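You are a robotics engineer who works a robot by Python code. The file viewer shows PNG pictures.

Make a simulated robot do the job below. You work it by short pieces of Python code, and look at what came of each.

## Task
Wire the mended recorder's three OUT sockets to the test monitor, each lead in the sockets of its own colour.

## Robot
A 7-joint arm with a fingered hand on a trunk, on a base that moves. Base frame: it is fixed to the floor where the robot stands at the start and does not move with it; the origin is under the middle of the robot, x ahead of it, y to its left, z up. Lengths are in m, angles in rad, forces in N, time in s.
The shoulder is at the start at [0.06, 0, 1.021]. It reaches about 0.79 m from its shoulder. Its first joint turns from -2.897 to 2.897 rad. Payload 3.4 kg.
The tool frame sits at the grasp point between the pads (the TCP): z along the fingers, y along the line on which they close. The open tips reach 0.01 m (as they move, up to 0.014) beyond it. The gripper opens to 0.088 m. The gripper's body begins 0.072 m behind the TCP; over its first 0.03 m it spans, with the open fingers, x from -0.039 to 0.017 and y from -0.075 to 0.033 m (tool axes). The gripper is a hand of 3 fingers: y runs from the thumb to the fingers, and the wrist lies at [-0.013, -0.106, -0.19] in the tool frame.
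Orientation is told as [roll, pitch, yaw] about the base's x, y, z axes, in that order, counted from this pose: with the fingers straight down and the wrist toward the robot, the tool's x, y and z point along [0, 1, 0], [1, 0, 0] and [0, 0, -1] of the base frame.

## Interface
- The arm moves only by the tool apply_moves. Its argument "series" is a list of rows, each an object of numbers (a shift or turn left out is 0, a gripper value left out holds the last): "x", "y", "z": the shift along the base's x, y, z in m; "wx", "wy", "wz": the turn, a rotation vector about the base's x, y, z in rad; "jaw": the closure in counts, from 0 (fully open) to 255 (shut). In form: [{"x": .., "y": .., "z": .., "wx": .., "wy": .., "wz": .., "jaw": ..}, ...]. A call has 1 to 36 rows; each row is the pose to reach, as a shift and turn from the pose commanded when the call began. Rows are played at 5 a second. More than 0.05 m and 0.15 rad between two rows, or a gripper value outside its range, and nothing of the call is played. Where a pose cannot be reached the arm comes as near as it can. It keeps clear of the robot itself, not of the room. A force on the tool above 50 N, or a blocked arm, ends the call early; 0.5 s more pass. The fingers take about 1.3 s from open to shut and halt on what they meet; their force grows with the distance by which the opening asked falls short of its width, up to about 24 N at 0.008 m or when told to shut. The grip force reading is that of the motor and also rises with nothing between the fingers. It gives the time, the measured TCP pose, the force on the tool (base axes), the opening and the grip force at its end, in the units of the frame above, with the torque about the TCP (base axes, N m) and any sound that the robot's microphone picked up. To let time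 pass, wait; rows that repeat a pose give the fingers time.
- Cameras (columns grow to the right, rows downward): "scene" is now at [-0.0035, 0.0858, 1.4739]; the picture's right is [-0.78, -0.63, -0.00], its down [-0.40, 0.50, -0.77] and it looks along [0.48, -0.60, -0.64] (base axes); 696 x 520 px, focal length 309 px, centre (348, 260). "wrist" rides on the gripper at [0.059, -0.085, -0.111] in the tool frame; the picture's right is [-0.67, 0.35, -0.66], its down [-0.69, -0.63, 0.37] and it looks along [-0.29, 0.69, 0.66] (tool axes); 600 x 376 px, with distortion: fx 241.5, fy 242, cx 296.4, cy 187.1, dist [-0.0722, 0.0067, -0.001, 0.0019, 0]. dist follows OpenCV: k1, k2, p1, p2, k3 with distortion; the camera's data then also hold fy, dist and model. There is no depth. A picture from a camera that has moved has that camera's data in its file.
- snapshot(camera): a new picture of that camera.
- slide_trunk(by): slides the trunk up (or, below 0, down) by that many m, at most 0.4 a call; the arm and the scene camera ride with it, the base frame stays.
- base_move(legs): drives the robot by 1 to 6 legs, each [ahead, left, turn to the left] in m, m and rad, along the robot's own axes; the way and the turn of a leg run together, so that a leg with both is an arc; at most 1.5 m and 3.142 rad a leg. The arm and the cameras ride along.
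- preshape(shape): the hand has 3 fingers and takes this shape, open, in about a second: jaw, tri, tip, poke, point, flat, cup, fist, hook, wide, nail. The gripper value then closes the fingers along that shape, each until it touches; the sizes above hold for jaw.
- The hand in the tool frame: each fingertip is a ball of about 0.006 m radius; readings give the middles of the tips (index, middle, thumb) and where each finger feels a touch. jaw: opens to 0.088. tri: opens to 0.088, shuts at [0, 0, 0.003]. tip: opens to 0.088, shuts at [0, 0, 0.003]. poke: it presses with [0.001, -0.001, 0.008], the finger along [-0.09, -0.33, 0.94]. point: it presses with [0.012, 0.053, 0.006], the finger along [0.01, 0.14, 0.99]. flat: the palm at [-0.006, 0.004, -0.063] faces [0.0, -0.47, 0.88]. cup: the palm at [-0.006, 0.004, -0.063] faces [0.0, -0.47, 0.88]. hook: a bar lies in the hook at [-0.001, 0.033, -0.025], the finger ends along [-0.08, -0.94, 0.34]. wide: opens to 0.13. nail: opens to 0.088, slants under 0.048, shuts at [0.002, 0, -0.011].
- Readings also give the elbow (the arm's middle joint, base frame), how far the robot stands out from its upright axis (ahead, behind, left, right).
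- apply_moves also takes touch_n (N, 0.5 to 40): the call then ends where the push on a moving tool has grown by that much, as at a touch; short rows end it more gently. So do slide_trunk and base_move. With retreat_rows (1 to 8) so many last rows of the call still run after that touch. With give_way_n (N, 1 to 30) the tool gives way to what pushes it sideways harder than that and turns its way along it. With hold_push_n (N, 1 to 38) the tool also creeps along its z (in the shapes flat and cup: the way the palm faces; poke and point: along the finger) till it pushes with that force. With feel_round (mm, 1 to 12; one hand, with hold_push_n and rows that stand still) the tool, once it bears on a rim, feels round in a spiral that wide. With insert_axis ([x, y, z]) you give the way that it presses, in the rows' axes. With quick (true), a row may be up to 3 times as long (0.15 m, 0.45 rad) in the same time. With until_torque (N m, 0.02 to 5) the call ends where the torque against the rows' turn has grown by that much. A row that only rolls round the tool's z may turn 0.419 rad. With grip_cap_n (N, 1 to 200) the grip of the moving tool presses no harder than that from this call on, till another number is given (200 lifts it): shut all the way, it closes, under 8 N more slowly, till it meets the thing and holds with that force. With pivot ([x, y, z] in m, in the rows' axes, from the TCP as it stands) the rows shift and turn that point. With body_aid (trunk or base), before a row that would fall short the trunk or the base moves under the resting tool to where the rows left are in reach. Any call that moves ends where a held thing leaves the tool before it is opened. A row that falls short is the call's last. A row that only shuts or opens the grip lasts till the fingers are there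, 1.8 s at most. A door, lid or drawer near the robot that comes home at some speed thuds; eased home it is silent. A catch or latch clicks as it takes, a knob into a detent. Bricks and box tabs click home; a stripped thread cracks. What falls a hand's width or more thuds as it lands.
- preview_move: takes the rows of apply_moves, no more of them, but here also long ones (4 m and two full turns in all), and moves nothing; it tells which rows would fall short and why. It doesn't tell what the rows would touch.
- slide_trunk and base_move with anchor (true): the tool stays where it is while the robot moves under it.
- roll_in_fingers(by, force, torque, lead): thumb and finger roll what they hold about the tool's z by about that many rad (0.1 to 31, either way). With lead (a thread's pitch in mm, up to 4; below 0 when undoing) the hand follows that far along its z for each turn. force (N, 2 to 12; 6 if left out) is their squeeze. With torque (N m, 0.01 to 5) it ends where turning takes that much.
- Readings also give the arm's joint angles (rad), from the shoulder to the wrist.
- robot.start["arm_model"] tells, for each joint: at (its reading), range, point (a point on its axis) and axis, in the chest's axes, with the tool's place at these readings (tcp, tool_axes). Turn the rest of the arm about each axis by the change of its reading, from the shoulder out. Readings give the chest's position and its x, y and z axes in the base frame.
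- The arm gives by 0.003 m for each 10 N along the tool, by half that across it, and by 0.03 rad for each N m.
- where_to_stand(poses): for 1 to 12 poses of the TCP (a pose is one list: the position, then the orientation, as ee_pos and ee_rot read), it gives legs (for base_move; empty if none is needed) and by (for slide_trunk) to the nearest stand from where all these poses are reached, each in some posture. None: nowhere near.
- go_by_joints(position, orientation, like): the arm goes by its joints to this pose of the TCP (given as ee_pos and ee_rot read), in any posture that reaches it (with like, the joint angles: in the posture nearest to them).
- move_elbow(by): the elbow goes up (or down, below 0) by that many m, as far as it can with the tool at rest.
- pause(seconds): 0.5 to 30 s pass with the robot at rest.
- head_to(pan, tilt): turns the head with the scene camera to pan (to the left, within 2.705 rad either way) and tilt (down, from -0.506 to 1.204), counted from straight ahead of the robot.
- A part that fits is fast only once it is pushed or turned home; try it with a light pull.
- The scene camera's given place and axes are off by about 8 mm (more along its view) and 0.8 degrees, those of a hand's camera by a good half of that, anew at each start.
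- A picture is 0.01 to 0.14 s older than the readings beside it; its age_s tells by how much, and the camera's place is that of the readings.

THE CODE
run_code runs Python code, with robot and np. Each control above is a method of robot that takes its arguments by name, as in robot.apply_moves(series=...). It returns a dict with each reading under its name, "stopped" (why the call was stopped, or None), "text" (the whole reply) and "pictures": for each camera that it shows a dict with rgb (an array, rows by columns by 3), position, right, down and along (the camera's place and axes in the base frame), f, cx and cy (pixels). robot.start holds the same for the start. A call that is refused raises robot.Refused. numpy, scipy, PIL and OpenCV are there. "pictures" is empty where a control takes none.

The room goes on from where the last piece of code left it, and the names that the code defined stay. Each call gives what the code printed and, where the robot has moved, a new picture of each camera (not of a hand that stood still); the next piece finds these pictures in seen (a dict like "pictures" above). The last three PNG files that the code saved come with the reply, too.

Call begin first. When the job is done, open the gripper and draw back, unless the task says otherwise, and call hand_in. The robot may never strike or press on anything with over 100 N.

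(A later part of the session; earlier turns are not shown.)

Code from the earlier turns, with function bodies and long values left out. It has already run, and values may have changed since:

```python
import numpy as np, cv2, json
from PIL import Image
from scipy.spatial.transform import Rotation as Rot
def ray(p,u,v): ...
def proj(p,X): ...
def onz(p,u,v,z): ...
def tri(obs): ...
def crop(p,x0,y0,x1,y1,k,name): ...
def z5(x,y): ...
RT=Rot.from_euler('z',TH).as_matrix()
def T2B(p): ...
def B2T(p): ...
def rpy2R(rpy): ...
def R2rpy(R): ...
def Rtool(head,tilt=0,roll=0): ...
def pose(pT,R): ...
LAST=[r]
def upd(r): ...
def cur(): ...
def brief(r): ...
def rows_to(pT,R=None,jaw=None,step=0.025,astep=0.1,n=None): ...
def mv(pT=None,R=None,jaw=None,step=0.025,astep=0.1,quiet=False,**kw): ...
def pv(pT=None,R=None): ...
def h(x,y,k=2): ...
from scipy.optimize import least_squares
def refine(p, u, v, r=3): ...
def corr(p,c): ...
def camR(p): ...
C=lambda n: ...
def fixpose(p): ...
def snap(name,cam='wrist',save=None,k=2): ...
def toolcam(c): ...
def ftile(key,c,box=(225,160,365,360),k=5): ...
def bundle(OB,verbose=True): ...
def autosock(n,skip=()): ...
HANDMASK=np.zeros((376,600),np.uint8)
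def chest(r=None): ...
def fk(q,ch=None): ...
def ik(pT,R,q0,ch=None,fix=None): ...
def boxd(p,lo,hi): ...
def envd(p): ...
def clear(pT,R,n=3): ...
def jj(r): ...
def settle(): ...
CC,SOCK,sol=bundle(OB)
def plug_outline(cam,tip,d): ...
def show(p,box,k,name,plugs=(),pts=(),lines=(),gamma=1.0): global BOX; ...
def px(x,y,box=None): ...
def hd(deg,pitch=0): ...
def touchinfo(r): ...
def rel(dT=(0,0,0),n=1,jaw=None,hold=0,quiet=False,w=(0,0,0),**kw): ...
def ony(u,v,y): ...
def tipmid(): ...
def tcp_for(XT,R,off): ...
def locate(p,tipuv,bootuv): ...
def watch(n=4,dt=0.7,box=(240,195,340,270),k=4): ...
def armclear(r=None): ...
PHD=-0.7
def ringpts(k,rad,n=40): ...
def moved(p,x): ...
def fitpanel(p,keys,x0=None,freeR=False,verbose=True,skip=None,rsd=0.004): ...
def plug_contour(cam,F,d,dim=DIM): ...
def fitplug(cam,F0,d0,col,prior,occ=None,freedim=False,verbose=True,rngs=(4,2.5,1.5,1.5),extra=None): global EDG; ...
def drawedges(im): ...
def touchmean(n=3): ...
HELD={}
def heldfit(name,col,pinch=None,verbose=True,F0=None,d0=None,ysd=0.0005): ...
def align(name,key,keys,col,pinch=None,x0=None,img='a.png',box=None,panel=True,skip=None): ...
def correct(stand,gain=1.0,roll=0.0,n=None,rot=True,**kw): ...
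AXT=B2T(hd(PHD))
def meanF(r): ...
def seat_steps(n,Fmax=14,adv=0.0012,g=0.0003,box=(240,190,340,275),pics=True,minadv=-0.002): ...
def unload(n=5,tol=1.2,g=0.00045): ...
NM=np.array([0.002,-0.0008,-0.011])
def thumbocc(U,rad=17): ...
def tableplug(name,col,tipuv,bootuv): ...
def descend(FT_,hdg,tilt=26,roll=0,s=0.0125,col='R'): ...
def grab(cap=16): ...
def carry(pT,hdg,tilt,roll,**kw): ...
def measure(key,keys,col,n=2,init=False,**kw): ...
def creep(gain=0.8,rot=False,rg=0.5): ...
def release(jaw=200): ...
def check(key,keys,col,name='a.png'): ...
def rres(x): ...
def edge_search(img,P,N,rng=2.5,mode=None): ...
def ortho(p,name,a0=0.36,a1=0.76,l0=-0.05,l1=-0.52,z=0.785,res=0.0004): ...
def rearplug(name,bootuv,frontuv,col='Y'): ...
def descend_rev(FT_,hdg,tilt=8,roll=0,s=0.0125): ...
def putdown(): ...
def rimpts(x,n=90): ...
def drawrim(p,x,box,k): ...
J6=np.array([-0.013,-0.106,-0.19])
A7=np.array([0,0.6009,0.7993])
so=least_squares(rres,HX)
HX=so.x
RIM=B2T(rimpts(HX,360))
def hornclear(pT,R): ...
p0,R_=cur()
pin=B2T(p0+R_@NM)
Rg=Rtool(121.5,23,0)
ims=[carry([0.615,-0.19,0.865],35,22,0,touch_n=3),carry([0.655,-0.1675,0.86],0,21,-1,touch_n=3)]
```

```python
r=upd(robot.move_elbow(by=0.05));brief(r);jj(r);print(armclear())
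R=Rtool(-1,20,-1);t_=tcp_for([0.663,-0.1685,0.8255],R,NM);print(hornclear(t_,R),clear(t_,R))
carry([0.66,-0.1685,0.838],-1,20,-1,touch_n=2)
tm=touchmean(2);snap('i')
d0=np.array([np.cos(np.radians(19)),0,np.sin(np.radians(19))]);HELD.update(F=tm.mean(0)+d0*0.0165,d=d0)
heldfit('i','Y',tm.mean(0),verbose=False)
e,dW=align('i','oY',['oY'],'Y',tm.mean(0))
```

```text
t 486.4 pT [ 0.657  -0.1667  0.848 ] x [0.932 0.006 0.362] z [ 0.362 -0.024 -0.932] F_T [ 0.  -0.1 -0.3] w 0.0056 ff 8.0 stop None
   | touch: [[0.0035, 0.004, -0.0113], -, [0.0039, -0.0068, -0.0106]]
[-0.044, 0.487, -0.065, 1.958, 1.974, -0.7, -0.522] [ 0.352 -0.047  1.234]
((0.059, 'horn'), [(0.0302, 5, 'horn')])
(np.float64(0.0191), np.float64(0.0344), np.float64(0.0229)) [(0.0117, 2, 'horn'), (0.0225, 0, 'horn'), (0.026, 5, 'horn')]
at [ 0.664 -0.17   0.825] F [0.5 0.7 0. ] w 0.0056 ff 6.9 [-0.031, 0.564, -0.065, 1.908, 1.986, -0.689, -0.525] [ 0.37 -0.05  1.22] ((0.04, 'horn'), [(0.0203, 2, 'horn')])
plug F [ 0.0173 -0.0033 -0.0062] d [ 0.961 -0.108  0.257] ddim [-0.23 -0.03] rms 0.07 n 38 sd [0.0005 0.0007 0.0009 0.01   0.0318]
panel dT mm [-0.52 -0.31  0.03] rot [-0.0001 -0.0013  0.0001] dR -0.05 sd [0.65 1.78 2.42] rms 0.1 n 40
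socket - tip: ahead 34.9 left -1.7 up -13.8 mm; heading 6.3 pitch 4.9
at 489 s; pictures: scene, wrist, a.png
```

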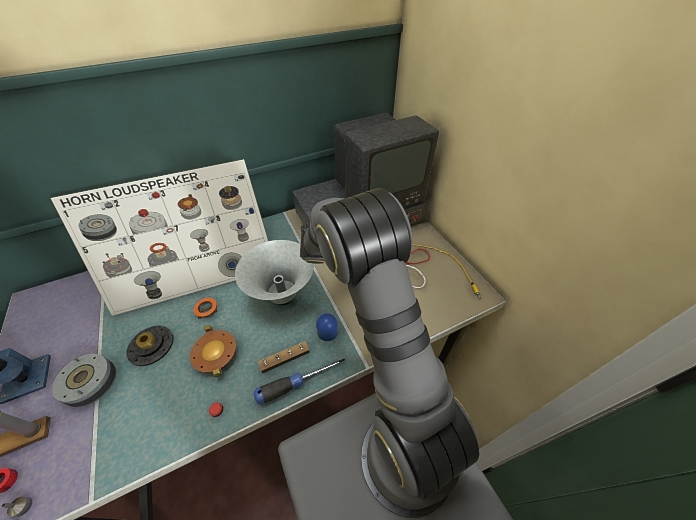

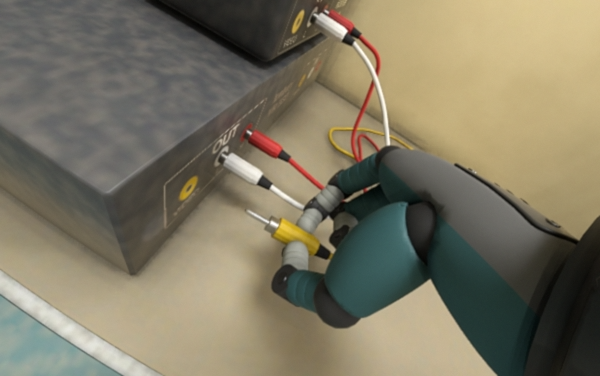

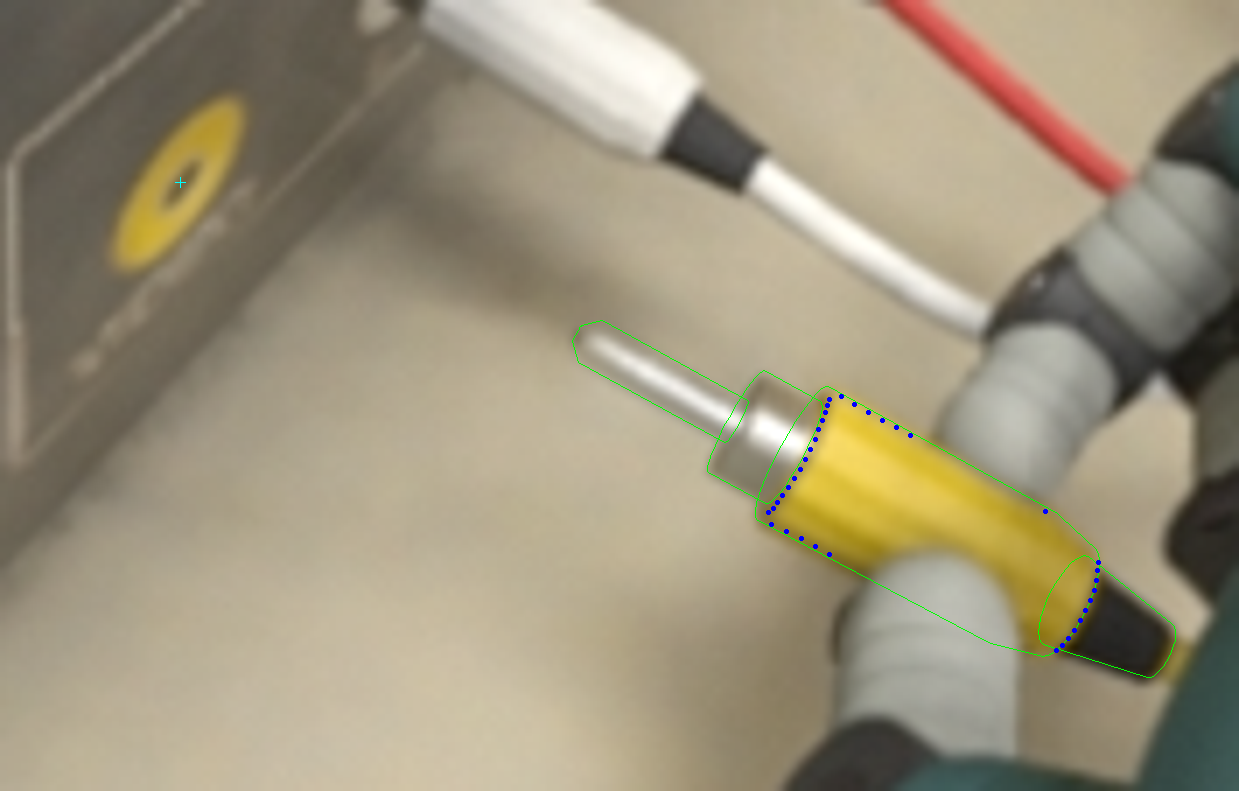

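```python
def plugskip(cam,keys,grow=1.8):
    hulls=[hl for k in keys for hl in plug_outline(cam,T2B(SOCK[k])+hd(PHD)*0.0138,hd(PHD))[1:]]
    return lambda E:np.array([any(cv2.pointPolygonTest(hl.astype(np.float32),(float(u),float(v)),True)>-grow for hl in hulls) for u,v in E])
def measure2(key,plugged,col,n=3):
    tm=touchmean(n);snap('i')
    q=fitpanel(C('i'),[key],verbose=False)
    return align('i',key,[key]+plugged,col,tm.mean(0),skip=plugskip(q,plugged))
ax=hd(PHD);w=np.cross(HELD['dW'],ax)*0.7;Rn=Rot.from_rotvec(w).as_matrix()@cur()[1]
for st in (0.024,0.01,0,-0.0138,-0.017):
    pT=SOCK['oY']-AXT*st-B2T(Rn@HELD['tip']);print(st,hornclear(pT,Rn),clear(pT,Rn,3))
r=correct(0.024,gain=0.7,touch_n=2);jj(r)
e,dW=measure2('oY',['oW','oR'],'Y')
```

```text
0.024 (np.float64(0.0138), np.float64(0.0372), np.float64(0.0253)) [(0.0072, 2, 'horn'), (0.024, 6, 'horn'), (0.0252, 5, 'horn')]
0.01 (np.float64(0.0123), np.float64(0.0376), np.float64(0.0292)) [(0.0062, 2, 'horn'), (0.0226, 6, 'horn'), (0.0271, 5, 'horn')]
0 (np.float64(0.012), np.float64(0.0379), np.float64(0.0328)) [(0.0062, 2, 'horn'), (0.0216, 11, 'rec'), (0.0226, 6, 'horn')]
-0.0138 (np.float64(0.0125), np.float64(0.038), np.float64(0.039)) [(0.0071, 2, 'horn'), (0.0078, 11, 'rec'), (0.0093, 12, 'rec')]
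-0.017 (np.float64(0.0128), np.float64(0.038), np.float64(0.0406)) [(0.0046, 11, 'rec'), (0.0061, 12, 'rec'), (0.0075, 2, 'horn')]
clear there [(0.0069, 2, 'horn'), (0.0236, 6, 'horn')] seated [(0.0069, 2, 'horn'), (0.0074, 11, 'rec')]
t 490.1 pT [ 0.674  -0.1705  0.8151] x [ 0.955 -0.084  0.283] z [ 0.28  -0.045 -0.959] F_T [ 0.   0.  -0.4] w 0.0056 ff 7.5 stop None
   | touch: [[0.0027, 0.0043, -0.0107], -, [0.0024, -0.0071, -0.0112]]
   | joints allow a turn about the tool's z of: [4.538, -6.283]
tips [[0.0037, 0.0085, -0.0093], [-0.0069, -0.0021, -0.0501], [0.0028, -0.0111, -0.0123]] touch [[0.0027, 0.0043, -0.0107], None, [0.0024, -0.0071, -0.0112]] mean None
[-0.012, 0.668, -0.023, 1.758, 2.108, -0.81, -0.611] [ 0.388 -0.05   1.202]
plug F [ 0.0168 -0.003  -0.0055] d [ 0.955 -0.122  0.271] ddim [-0.15 -0.06] rms 0.1 n 38 sd [0.0005 0.0007 0.0009 0.0113 0.0324]
panel dT mm [-0.11  1.2  -0.64] rot [ 0.0014 -0.0021 -0.0052] dR -0.09 sd [0.51 0.67 1.03] rms 0.23 n 71
socket - tip: ahead 24.4 left -0.4 up 1.0 mm; heading 2.1 pitch 0.6
at 492 s; pictures: scene, wrist, a.png
```

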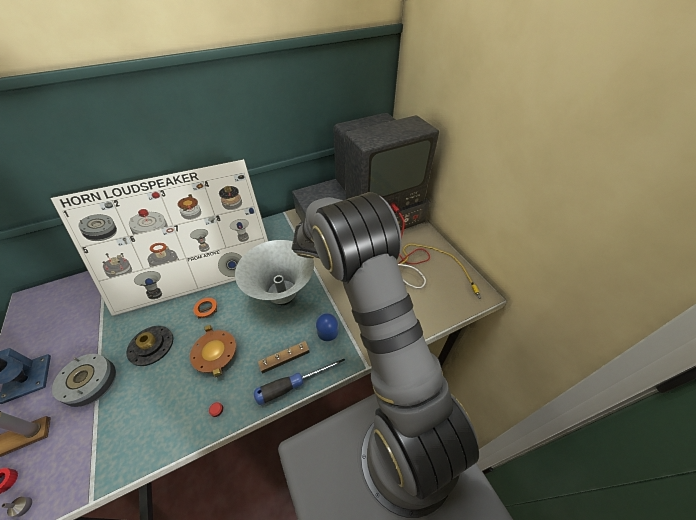

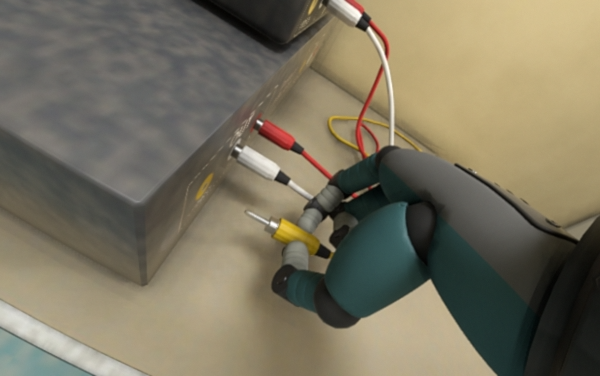

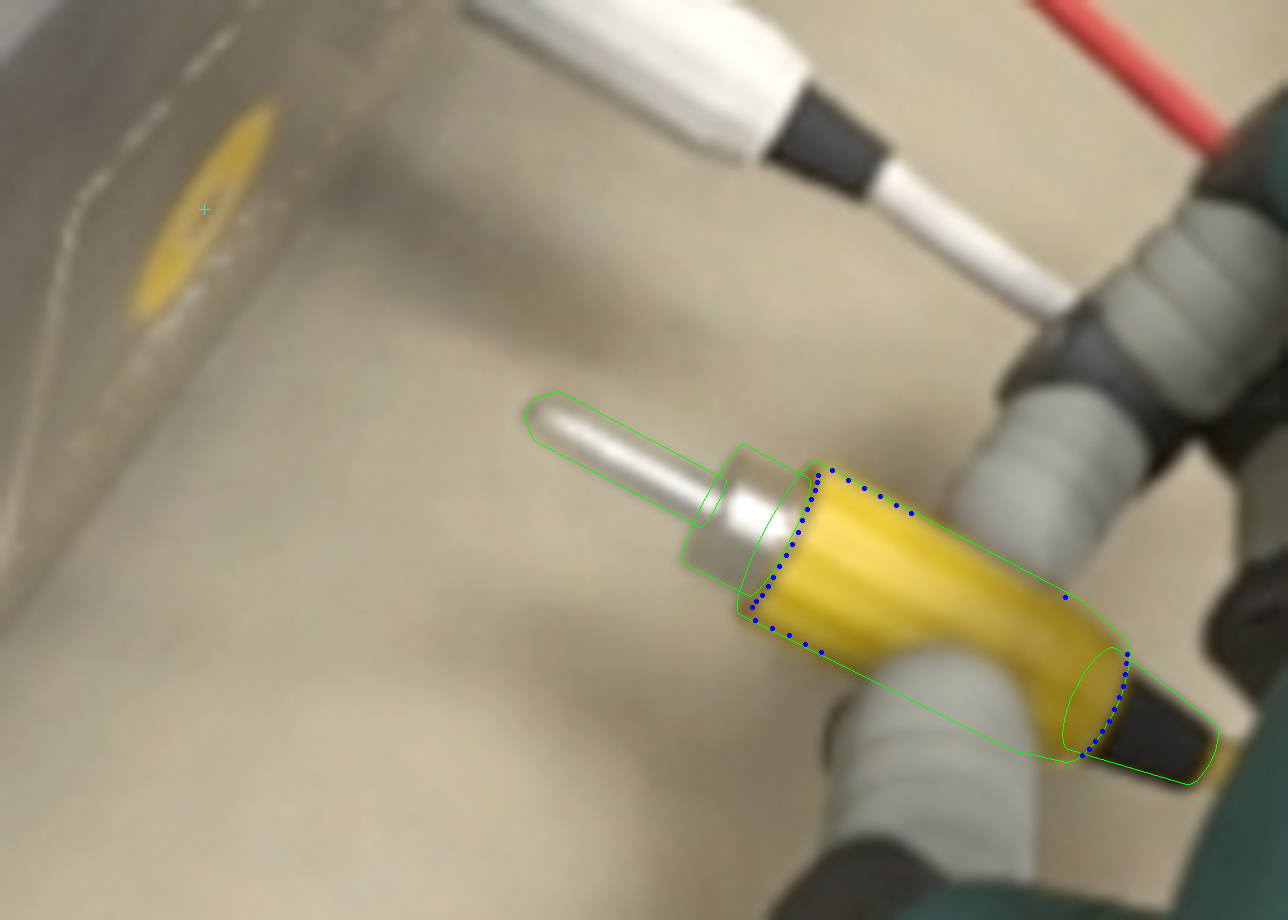

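```python
HELD['e'][1:]*=0.8
r=correct(0.015,gain=0.0,roll=-1.5,touch_n=2);print(hornclear(B2T(cur()[0]),cur()[1]))
xprev=None
tm=touchmean(2);snap('i');e,dW=align('i','oY',['oY'],'Y',tm.mean(0),x0=np.r_[T2B([0,0.0006,-0.0006]),0,0,0])
```

```text
clear there [(0.0046, 2, 'horn'), (0.0219, 6, 'horn')] seated [(0.0055, 2, 'horn'), (0.007, 11, 'rec')]
t 492.7 pT [ 0.6816 -0.1698  0.8151] x [ 0.955 -0.081  0.285] z [ 0.28  -0.068 -0.958] F_T [-0.7 -1.2 -0.3] w 0.0056 ff 7.2 stop None
   | touch: [[0.0034, 0.0041, -0.0109], -, [0.0028, -0.007, -0.0112]]
   | joints allow a turn about the tool's z of: [4.538, -1.92]
tips [[0.0037, 0.0085, -0.0093], [-0.0069, -0.0021, -0.0501], [0.0028, -0.0111, -0.0123]] touch [[0.0034, 0.0041, -0.0109], None, [0.0028, -0.007, -0.0112]] mean None
(np.float64(0.0099), np.float64(0.0363), np.float64(0.0253))
plug F [ 0.0173 -0.0037 -0.0063] d [ 0.958 -0.136  0.254] ddim [-0.21 -0.04] rms 0.08 n 38 sd [0.0005 0.0007 0.0009 0.0107 0.0311]
panel dT mm [ 0.43 -0.48 -0.  ] rot [-0.0001 -0.0002 -0.0002] dR 0.63 sd [0.61 1.84 2.46] rms 0.13 n 26
socket - tip: ahead 15.6 left -0.7 up -1.2 mm; heading 3.3 pitch 1.3
at 494 s; pictures: scene, wrist, a.png
```

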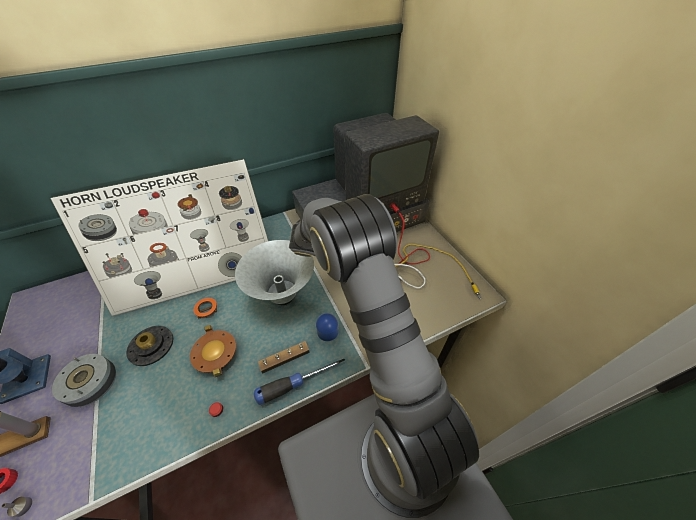

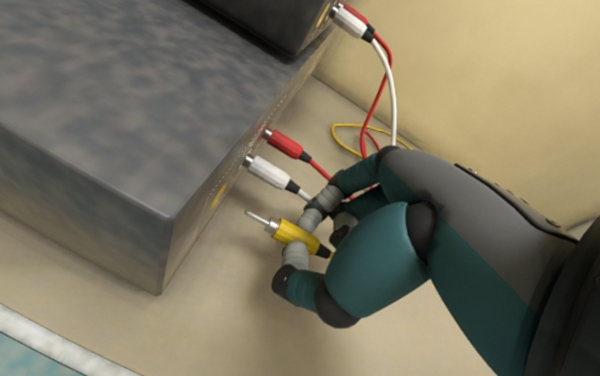

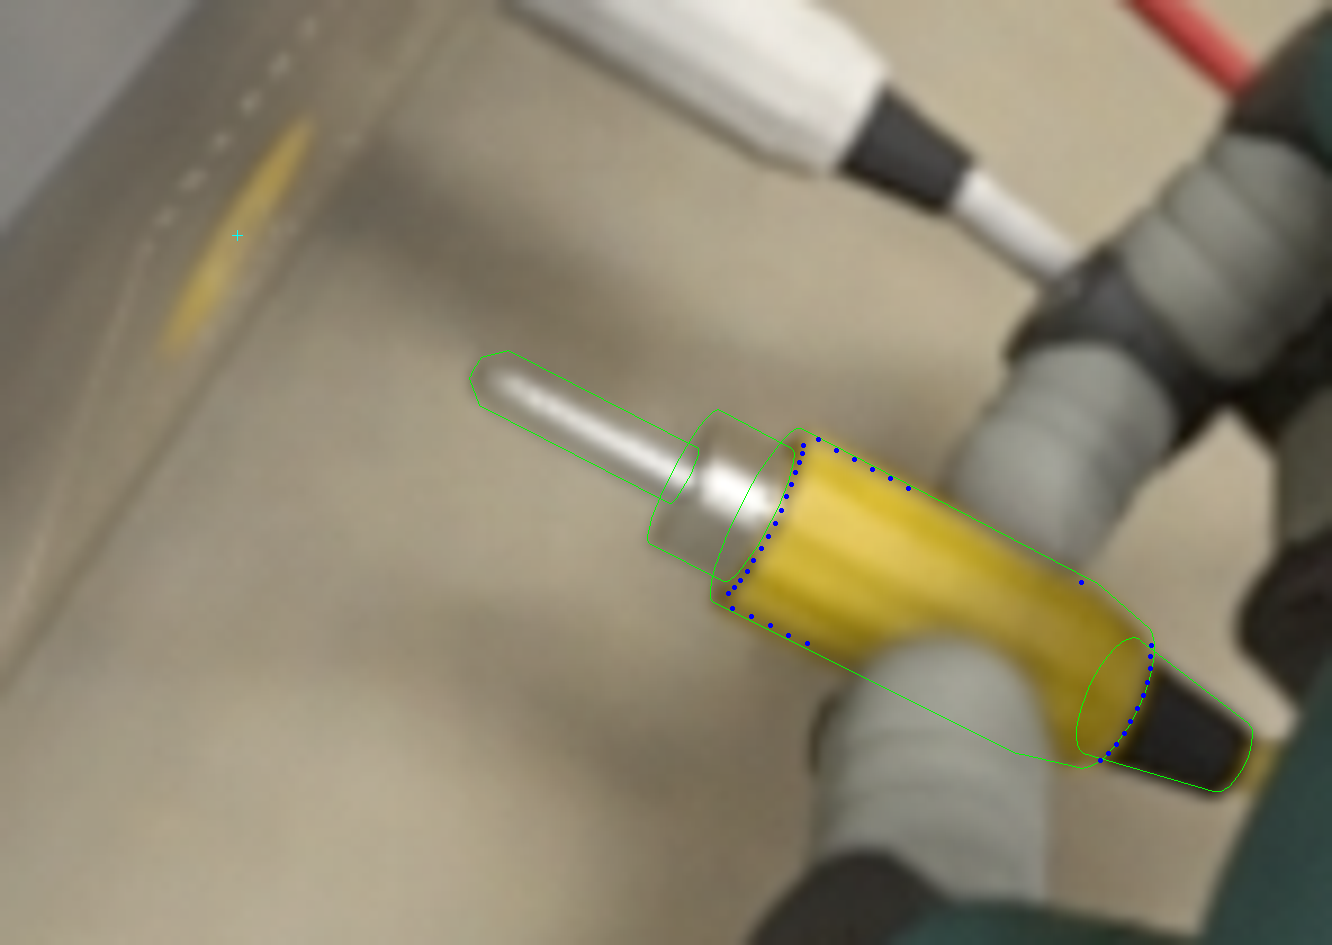

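```python
creep(0.5)
```

```text
clear there [(0.0033, 2, 'horn'), (0.0208, 6, 'horn')] seated [(0.0043, 2, 'horn'), (0.008, 11, 'rec')]
t 501.8 pT [ 0.7004 -0.1707  0.815 ] x [ 0.955 -0.077  0.286] z [ 0.281 -0.065 -0.957] F_T [-1.  -0.2 -0.2] w 0.0058 ff 9.6 stop stopped in row 10: the force on the tool changed by as much as was asked; the commanded pose now lies on the row's line, as far along as the tool got
   | touch: [[0.0017, 0.0039, -0.0113], -, [0.0041, -0.0069, -0.0114]]
   | joints allow a turn about the tool's z of: [4.538, -1.92]
   | stopped in row 10: the force on the tool changed by as much as was asked; the commanded pose now lies on the row's line, as far along as the tool got
tips [[0.0037, 0.0085, -0.0093], [-0.0069, -0.0021, -0.0501], [0.0028, -0.0111, -0.0123]] touch [[0.0017, 0.0039, -0.0113], None, [0.0041, -0.0069, -0.0114]] mean None
went [ 6.972   0.5303 -0.3   ]
[-1.2253 -0.3518 -0.43  ]
at 502 s; pictures: scene, wrist, a.png
```

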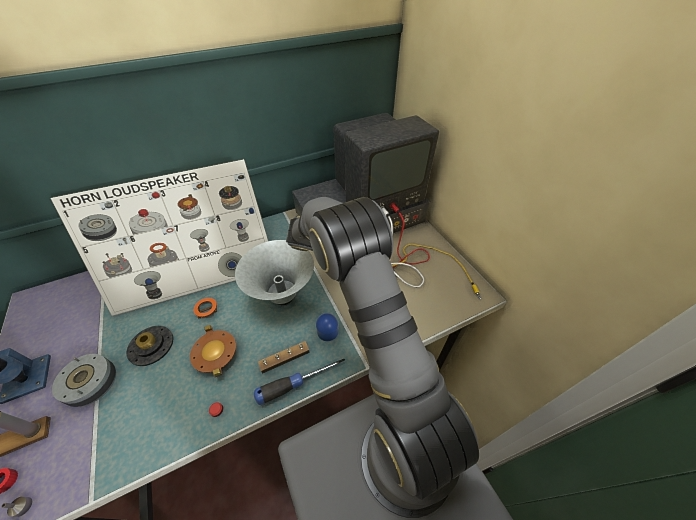

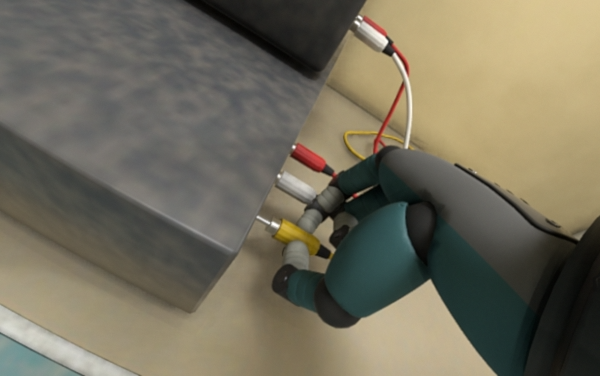

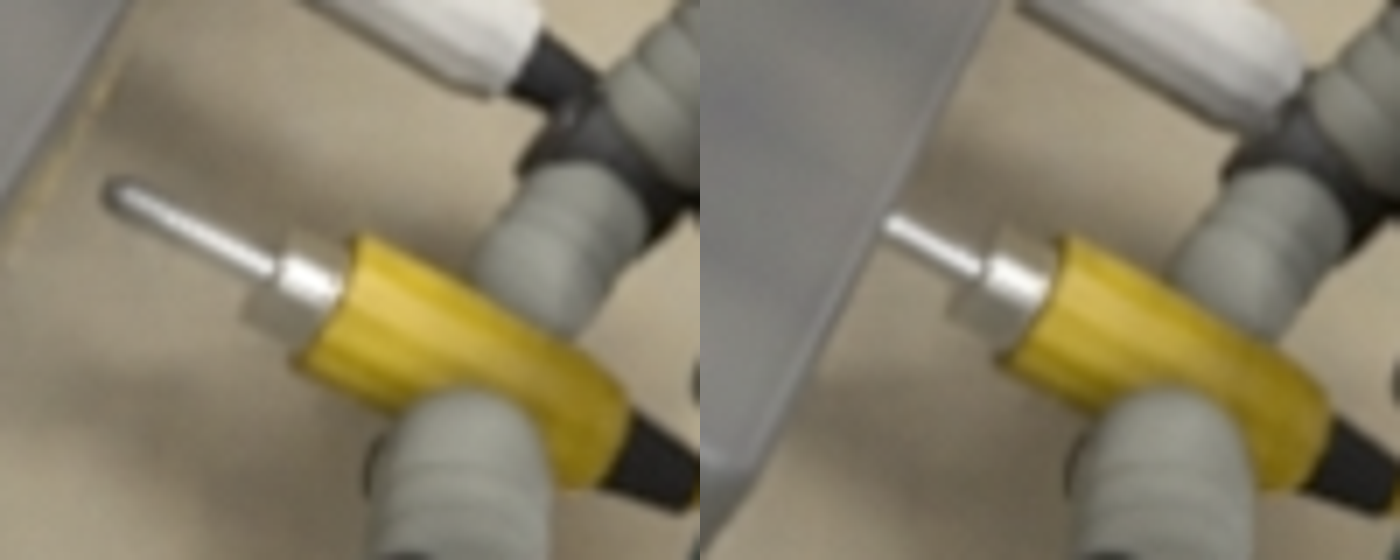

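```python
seat_steps(12,Fmax=16,adv=0.0018,g=0.00035);touchinfo(LAST[0]);print(B2T(LAST[0]['ft_torque']),hornclear(B2T(cur()[0]),cur()[1]))
```

```text
0 step [ 1.8 -0.2 -0.2] pT [ 0.7007 -0.1714  0.8154] F [-3.7  0.2  0.1] ff 15.4 0.0066 0.0022 []
1 step [1.8 0.  0. ] pT [ 0.7027 -0.1711  0.8162] F [-6.1  0.5  0.1] ff 15.8 0.0044 0.0022 []
2 step [1.8 0.1 0. ] pT [ 0.7039 -0.1708  0.8145] F [-4.8  0.9  0.7] ff 16.0 0.0044 0.0022 []
3 step [1.8 0.3 0.3] pT [ 0.7065 -0.1716  0.816 ] F [-6.3  1.  -0.6] ff 15.7 0.0028 0.0022 []
4 step [ 1.8  0.3 -0.2] pT [ 0.7077 -0.1699  0.8161] F [-8.3  1.4 -0.1] ff 16.1 0.0028 0.0022 []
5 step [ 1.8  0.4 -0. ] pT [ 0.7081 -0.1698  0.8162] F [-10.7   1.3   0.2] ff 15.9 0.0043 0.0022 []
6 step [1.6 0.4 0.1] pT [ 0.7089 -0.1702  0.8165] F [-12.7   0.7   0.2] ff 15.8 0.0043 0.0022 []
7 step [1.  0.2 0.1] pT [ 0.7114 -0.1703  0.8157] F [-10.4   0.2  -0.8] ff 16.2 0.0042 0.0028 []
8 step [ 1.7  0.  -0.3] pT [ 0.7126 -0.1693  0.8155] F [-10.7  -0.2  -0.4] ff 16.1 0.0042 0.0028 []
9 step [ 1.6 -0.1 -0.1] pT [ 0.7131 -0.1694  0.8155] F [-13.4   1.5  -0.3] ff 16.2 0.0042 0.0028 []
10 step [ 0.8  0.5 -0.1] pT [ 0.7143 -0.1704  0.8153] F [-14.9   1.   -0.1] ff 16.1 0.0042 0.0028 []
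11 step [ 0.3  0.3 -0. ] pT [ 0.7142 -0.1703  0.8153] F [-14.9   1.   -0.4] ff 15.8 0.0042 0.0028 []
tips [[0.0042, 0.0068, -0.0116], [-0.0069, -0.0021, -0.0501], [0.0028, -0.0112, -0.0125]] touch [[0.0044, 0.0037, -0.0115], None, [0.0044, -0.0078, -0.0111]] mean [-14.9   1.   -0.4]
[-0.0023 -0.1615  0.02  ] (np.float64(0.0099), np.float64(0.0372), np.float64(0.0386))
at 513 s; pictures: scene, wrist, a.png
```

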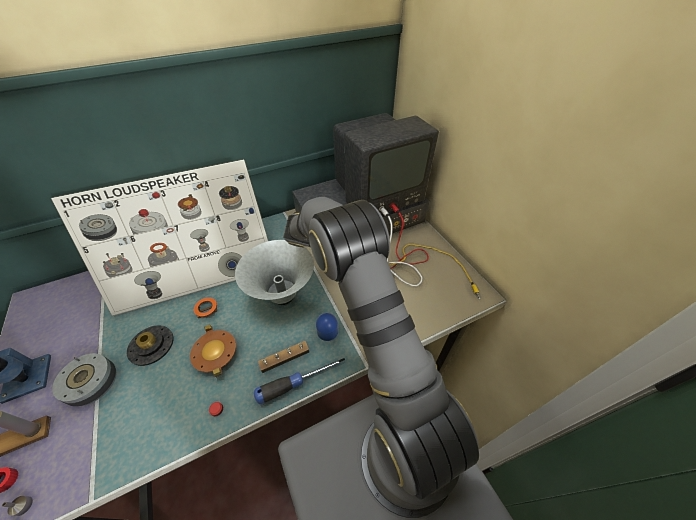

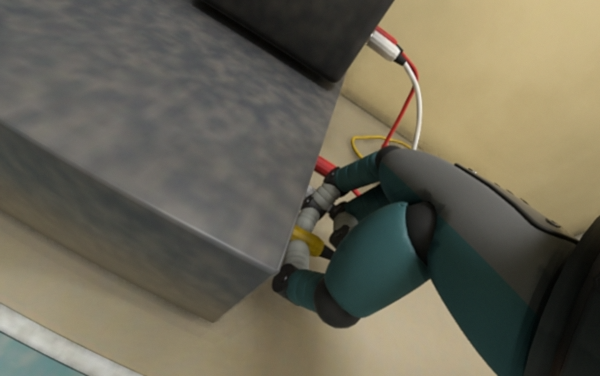

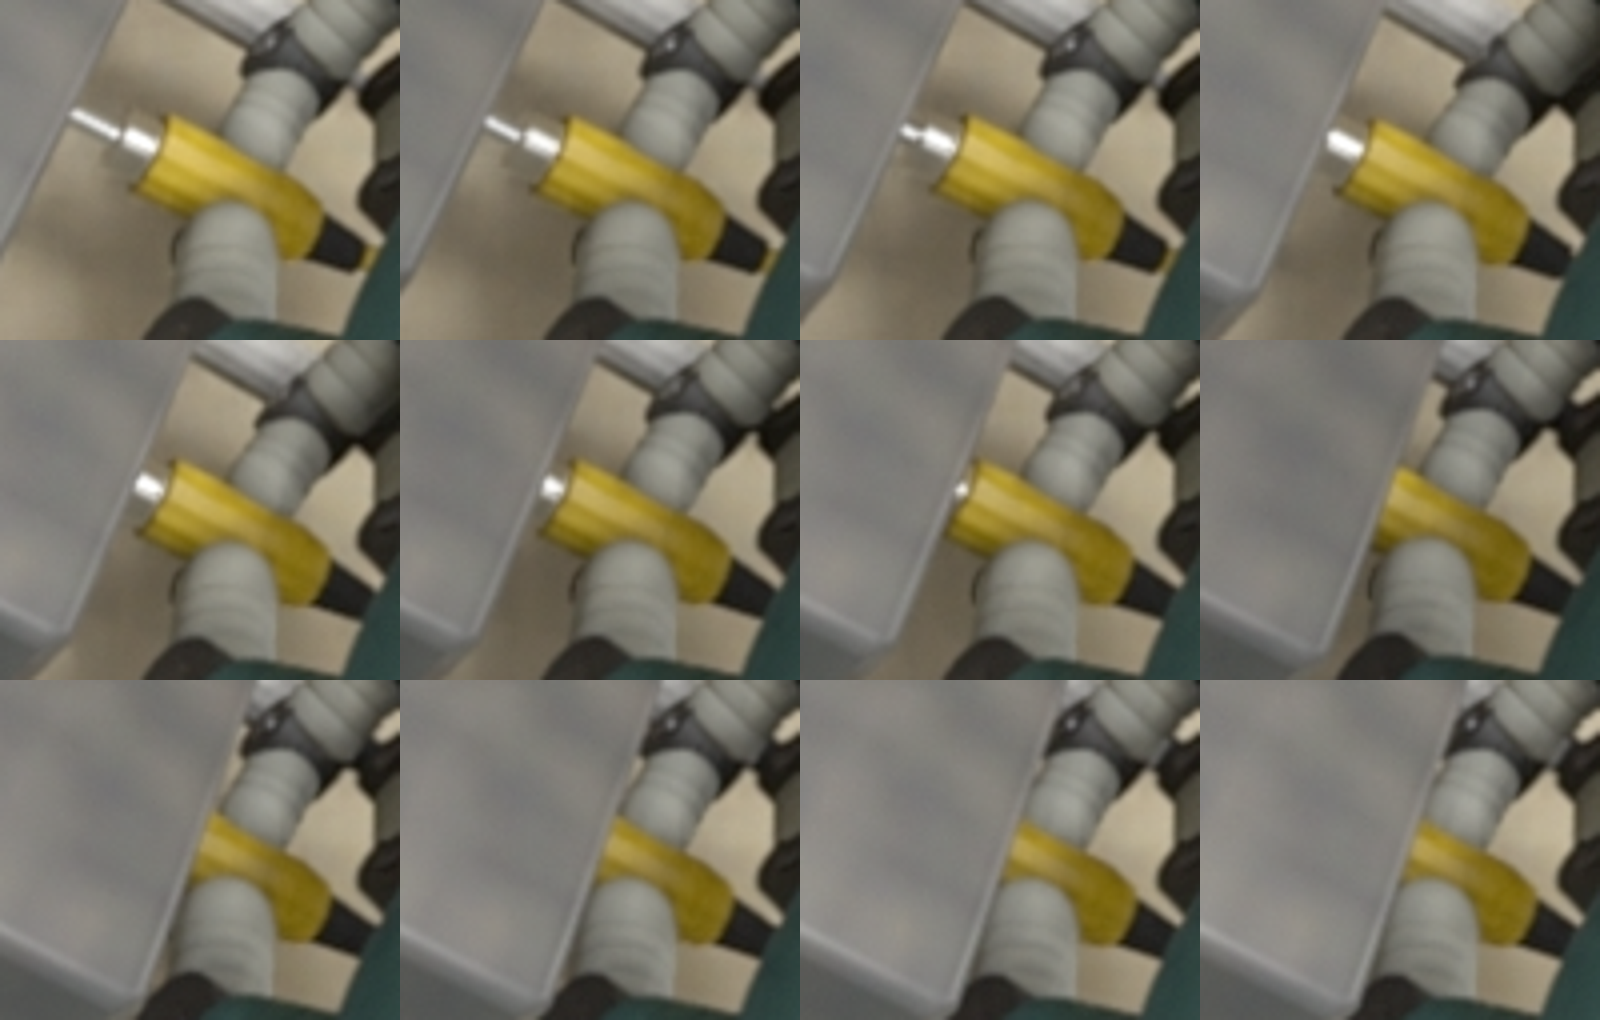

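```python
unload(g=0.0004,tol=1.8)
r=rel(jaw=214,hold=3)
zt=B2T(cur()[1][:,2])
r=rel(-zt*0.024+np.array([-0.006,0,0]),n=6,touch_n=4)
r=rel((-0.04,0,0.002),n=5,touch_n=4,quiet=True);settle()
def check2(key,plugged,col,name='a.png',cam='c1',draw=True):
    ax=hd(PHD);q=fitpanel(C(cam),plugged,skip=plugskip(C(cam),plugged),verbose=draw)
    u=proj(q,T2B(SOCK[key]));S_=T2B(SOCK[key])
    def prior(F,d):
        Q=F+d*((S_-F)@d);return list((Q-S_)/0.0004)+list((d-ax)/0.05)
    F,d=fitplug(q,S_-ax*0.005,ax,col,prior,occ=lambda U:HANDMASK[np.clip(U[:,1].astype(int),0,375),np.clip(U[:,0].astype(int),0,599)]>0,verbose=False)
    print(key,'barrel front to panel mm',round(float((S_-F)@ax*1e3),2),'dir',B2T(d))
    if draw: drawedges(show(q,(u[0]-40,u[1]-70,u[0]+110,u[1]+50),9,None,plugs=[(S_+ax*0.0138,ax)],gamma=0.8)).save(name)
snap('c1');check2('oY',['oY','oW','oR'],'Y')
```

```text
unload [-4.2 -0.6 -0.4] [ 0.7119 -0.1691  0.8146]
unload [-0.6 -0.5  0.8] [ 0.7119 -0.1687  0.8147]
t 517.7 pT [ 0.712  -0.1669  0.8149] x [ 0.956 -0.078  0.283] z [ 0.278 -0.07  -0.958] F_T [0.3 3.6 1.3] w 0.0122 ff 0.0 stop None
   | mean force: [1.18, 0.98, 1.49]
   | touch: [[0.001, 0.0298, -0.0112], -, -]
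   | joints allow a turn about the tool's z of: [4.538, -1.92]
tips [[0.0018, 0.0107, -0.0119], [-0.0069, -0.0023, -0.0496], [0.0032, -0.013, -0.0129]] touch [[0.001, 0.0298, -0.0112], None, None] mean [0.8 1.3 1.5]
t 519.5 pT [ 0.6984 -0.1655  0.8396] x [ 0.955 -0.077  0.286] z [ 0.281 -0.065 -0.957] F_T [ 1.2 -0.1 -0.4] w 0.0146 ff 0.1 stop None
   | joints allow a turn about the tool's z of: [4.538, -1.92]
tips [[0.0021, 0.0125, -0.01], [-0.0066, -0.003, -0.04], [0.0016, -0.0132, -0.0123]] touch None mean None
panel dT mm [ 0.14  0.42 -0.06] rot [ 0.0024 -0.0009 -0.0028] dR -0.01 sd [0.62 0.5  0.91] rms 0.23 n 70
oY barrel front to panel mm 5.03 dir [ 0.9998 -0.0034  0.0207]
at 522 s; pictures: scene, wrist, a.png
```

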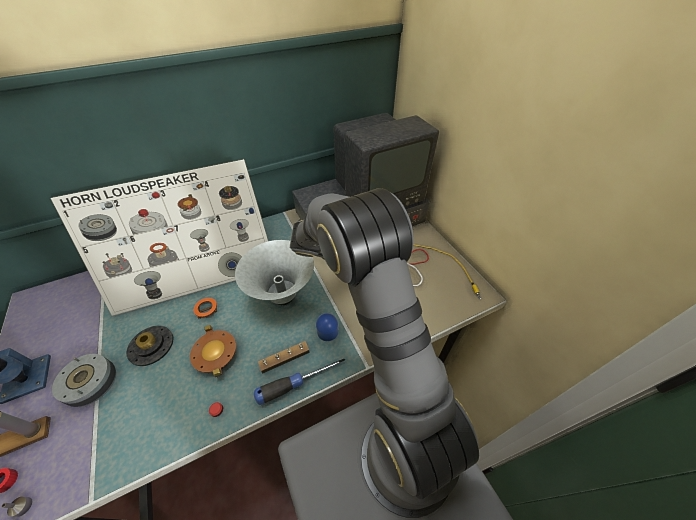

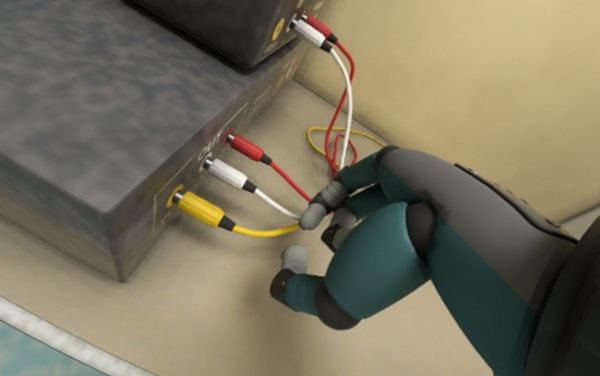

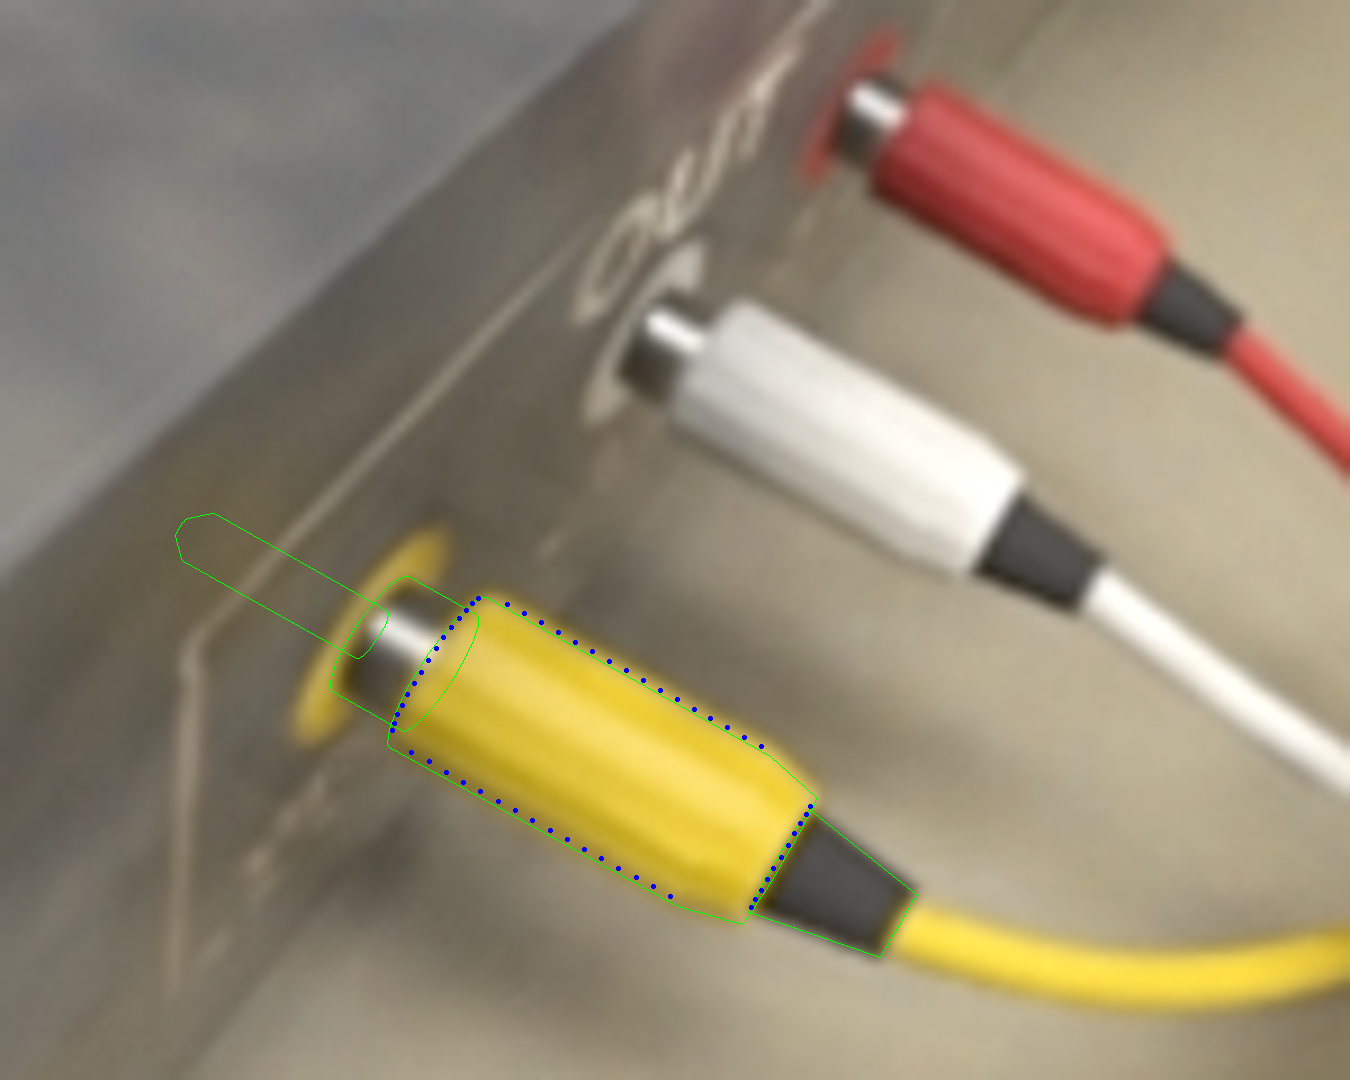

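```python
r=mv([0.64,-0.21,0.89],Rtool(0,20,-3),step=0.015,touch_n=4)
jj(r)
```

```text
t 525.3 pT [ 0.6392 -0.209   0.8897] x [0.941 0.018 0.337] z [ 0.337 -0.046 -0.94 ] F_T [-0.7  0.2 -0.7] w 0.0146 ff 0.0 stop None
   | joints allow a turn about the tool's z of: [4.887, -0.698]
[0.075, 0.351, -0.045, 2.002, 2.007, -0.709, -0.709] [ 0.32  -0.062  1.253]
at 525 s; pictures: scene, wrist
```

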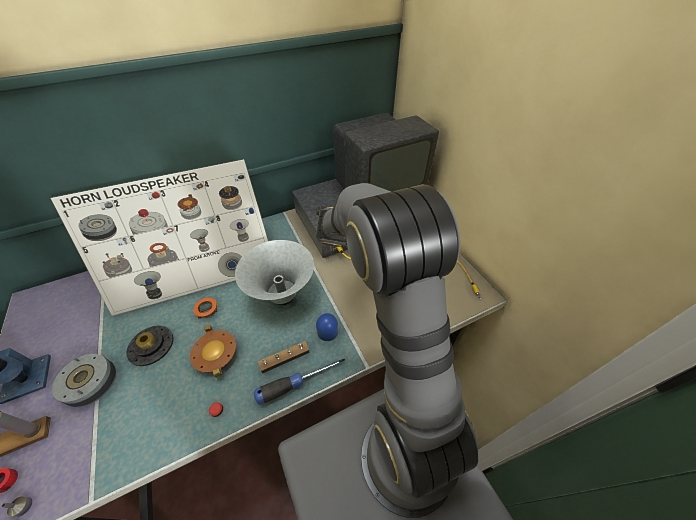

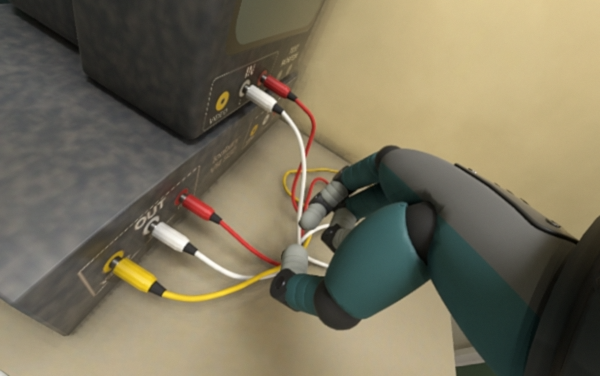

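```python
r=mv([0.56,-0.27,0.92],Rtool(0,20,0),step=0.02,touch_n=4)
jj(r)
settle();snap('s1');ortho(C('s1'),'c.png')
```

```text
t 530.0 pT [ 0.5613 -0.2696  0.9207] x [0.939 0.001 0.343] z [ 0.343 -0.006 -0.939] F_T [0.6 0.  0.3] w 0.0146 ff 0.1 stop None
   | joints allow a turn about the tool's z of: [5.061, -0.349]
[0.236, 0.072, -0.14, 2.236, 2.046, -0.536, -0.939] [ 0.251 -0.069  1.273]
at 531 s; pictures: scene, wrist, c.png
```

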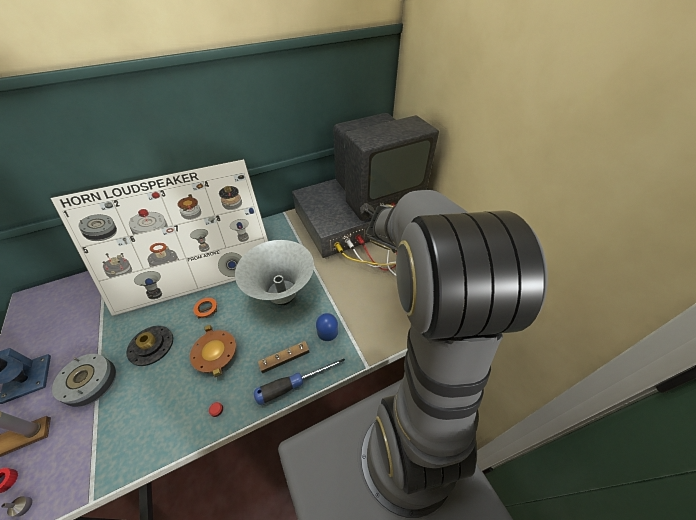

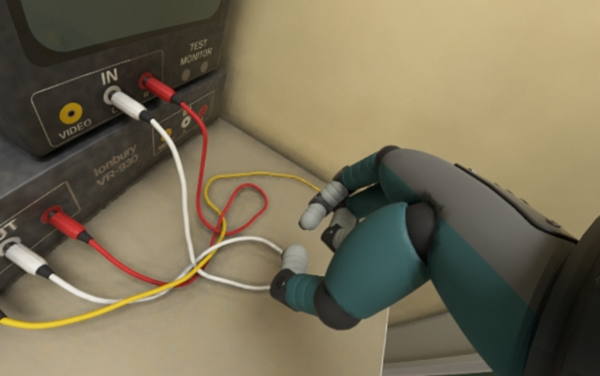

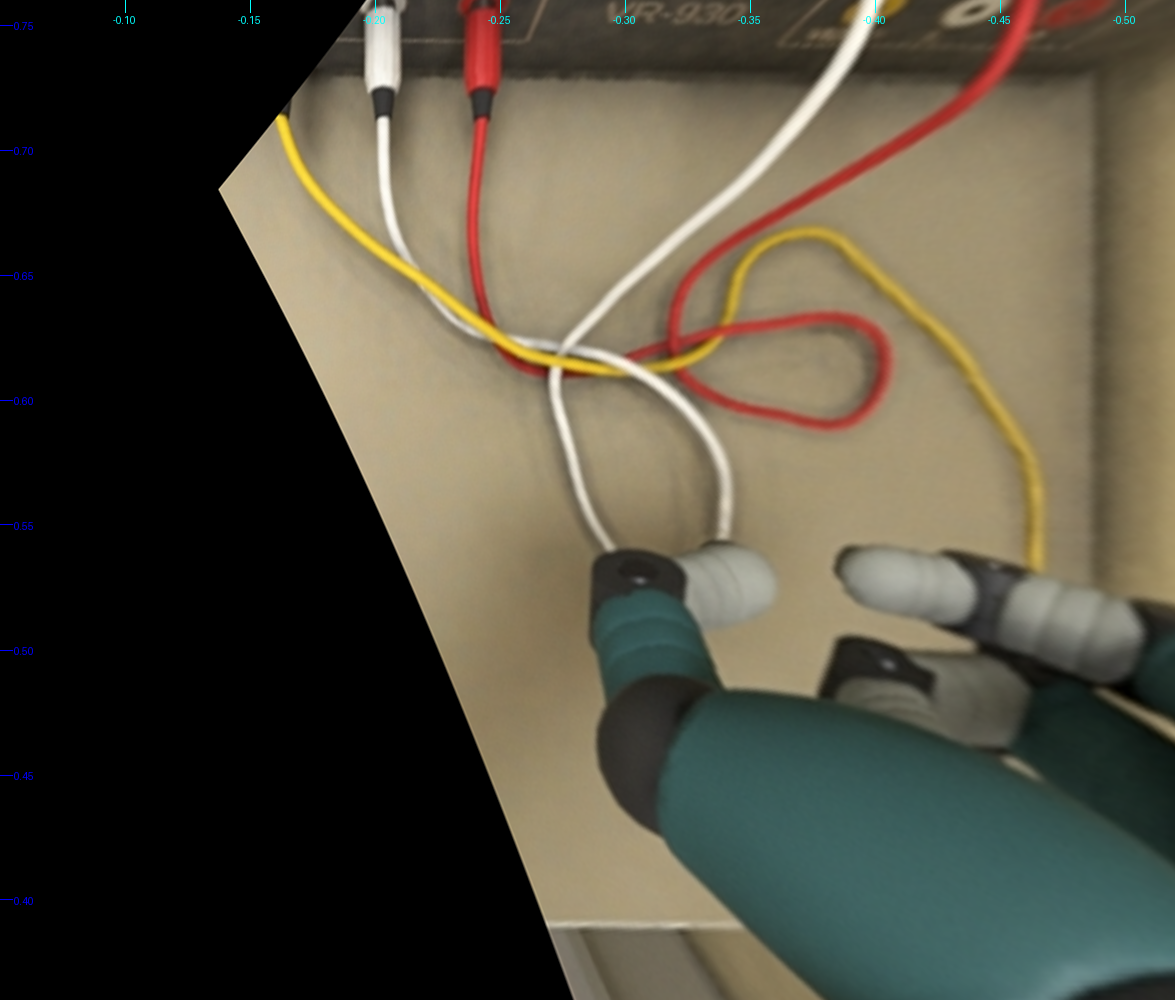

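```python
print(pv([0.47,-0.40,0.85],Rtool(0,10,0)))
r=mv([0.49,-0.37,0.88],Rtool(0,12,0),step=0.02,touch_n=4)
jj(r)
r=upd(robot.move_elbow(by=0.06));jj(r)
settle();snap('s1');ortho(C('s1'),'c.png')
```

```text
every row is in reach
fingertips at the last pose, as now bent (base frame): [[0.291, -0.555, 0.86], [0.283, -0.535, 0.888], [0.3, -0.53, 0.862]]
None
t 536.2 pT [ 0.4906 -0.3699  0.8793] x [0.977 0.003 0.215] z [ 0.215  0.006 -0.977] F_T [ 0.3  1.2 -0.6] w 0.0146 ff 0.0 stop None
   | joints allow a turn about the tool's z of: [5.236, -0.175]
[0.466, 0.206, -0.281, 2.203, 2.054, -0.318, -1.248] [ 0.274 -0.099  1.268]
[0.466, 0.206, -0.281, 2.204, 2.054, -0.318, -1.248] [ 0.274 -0.099  1.268]
at 537 s; pictures: scene, wrist, c.png
```

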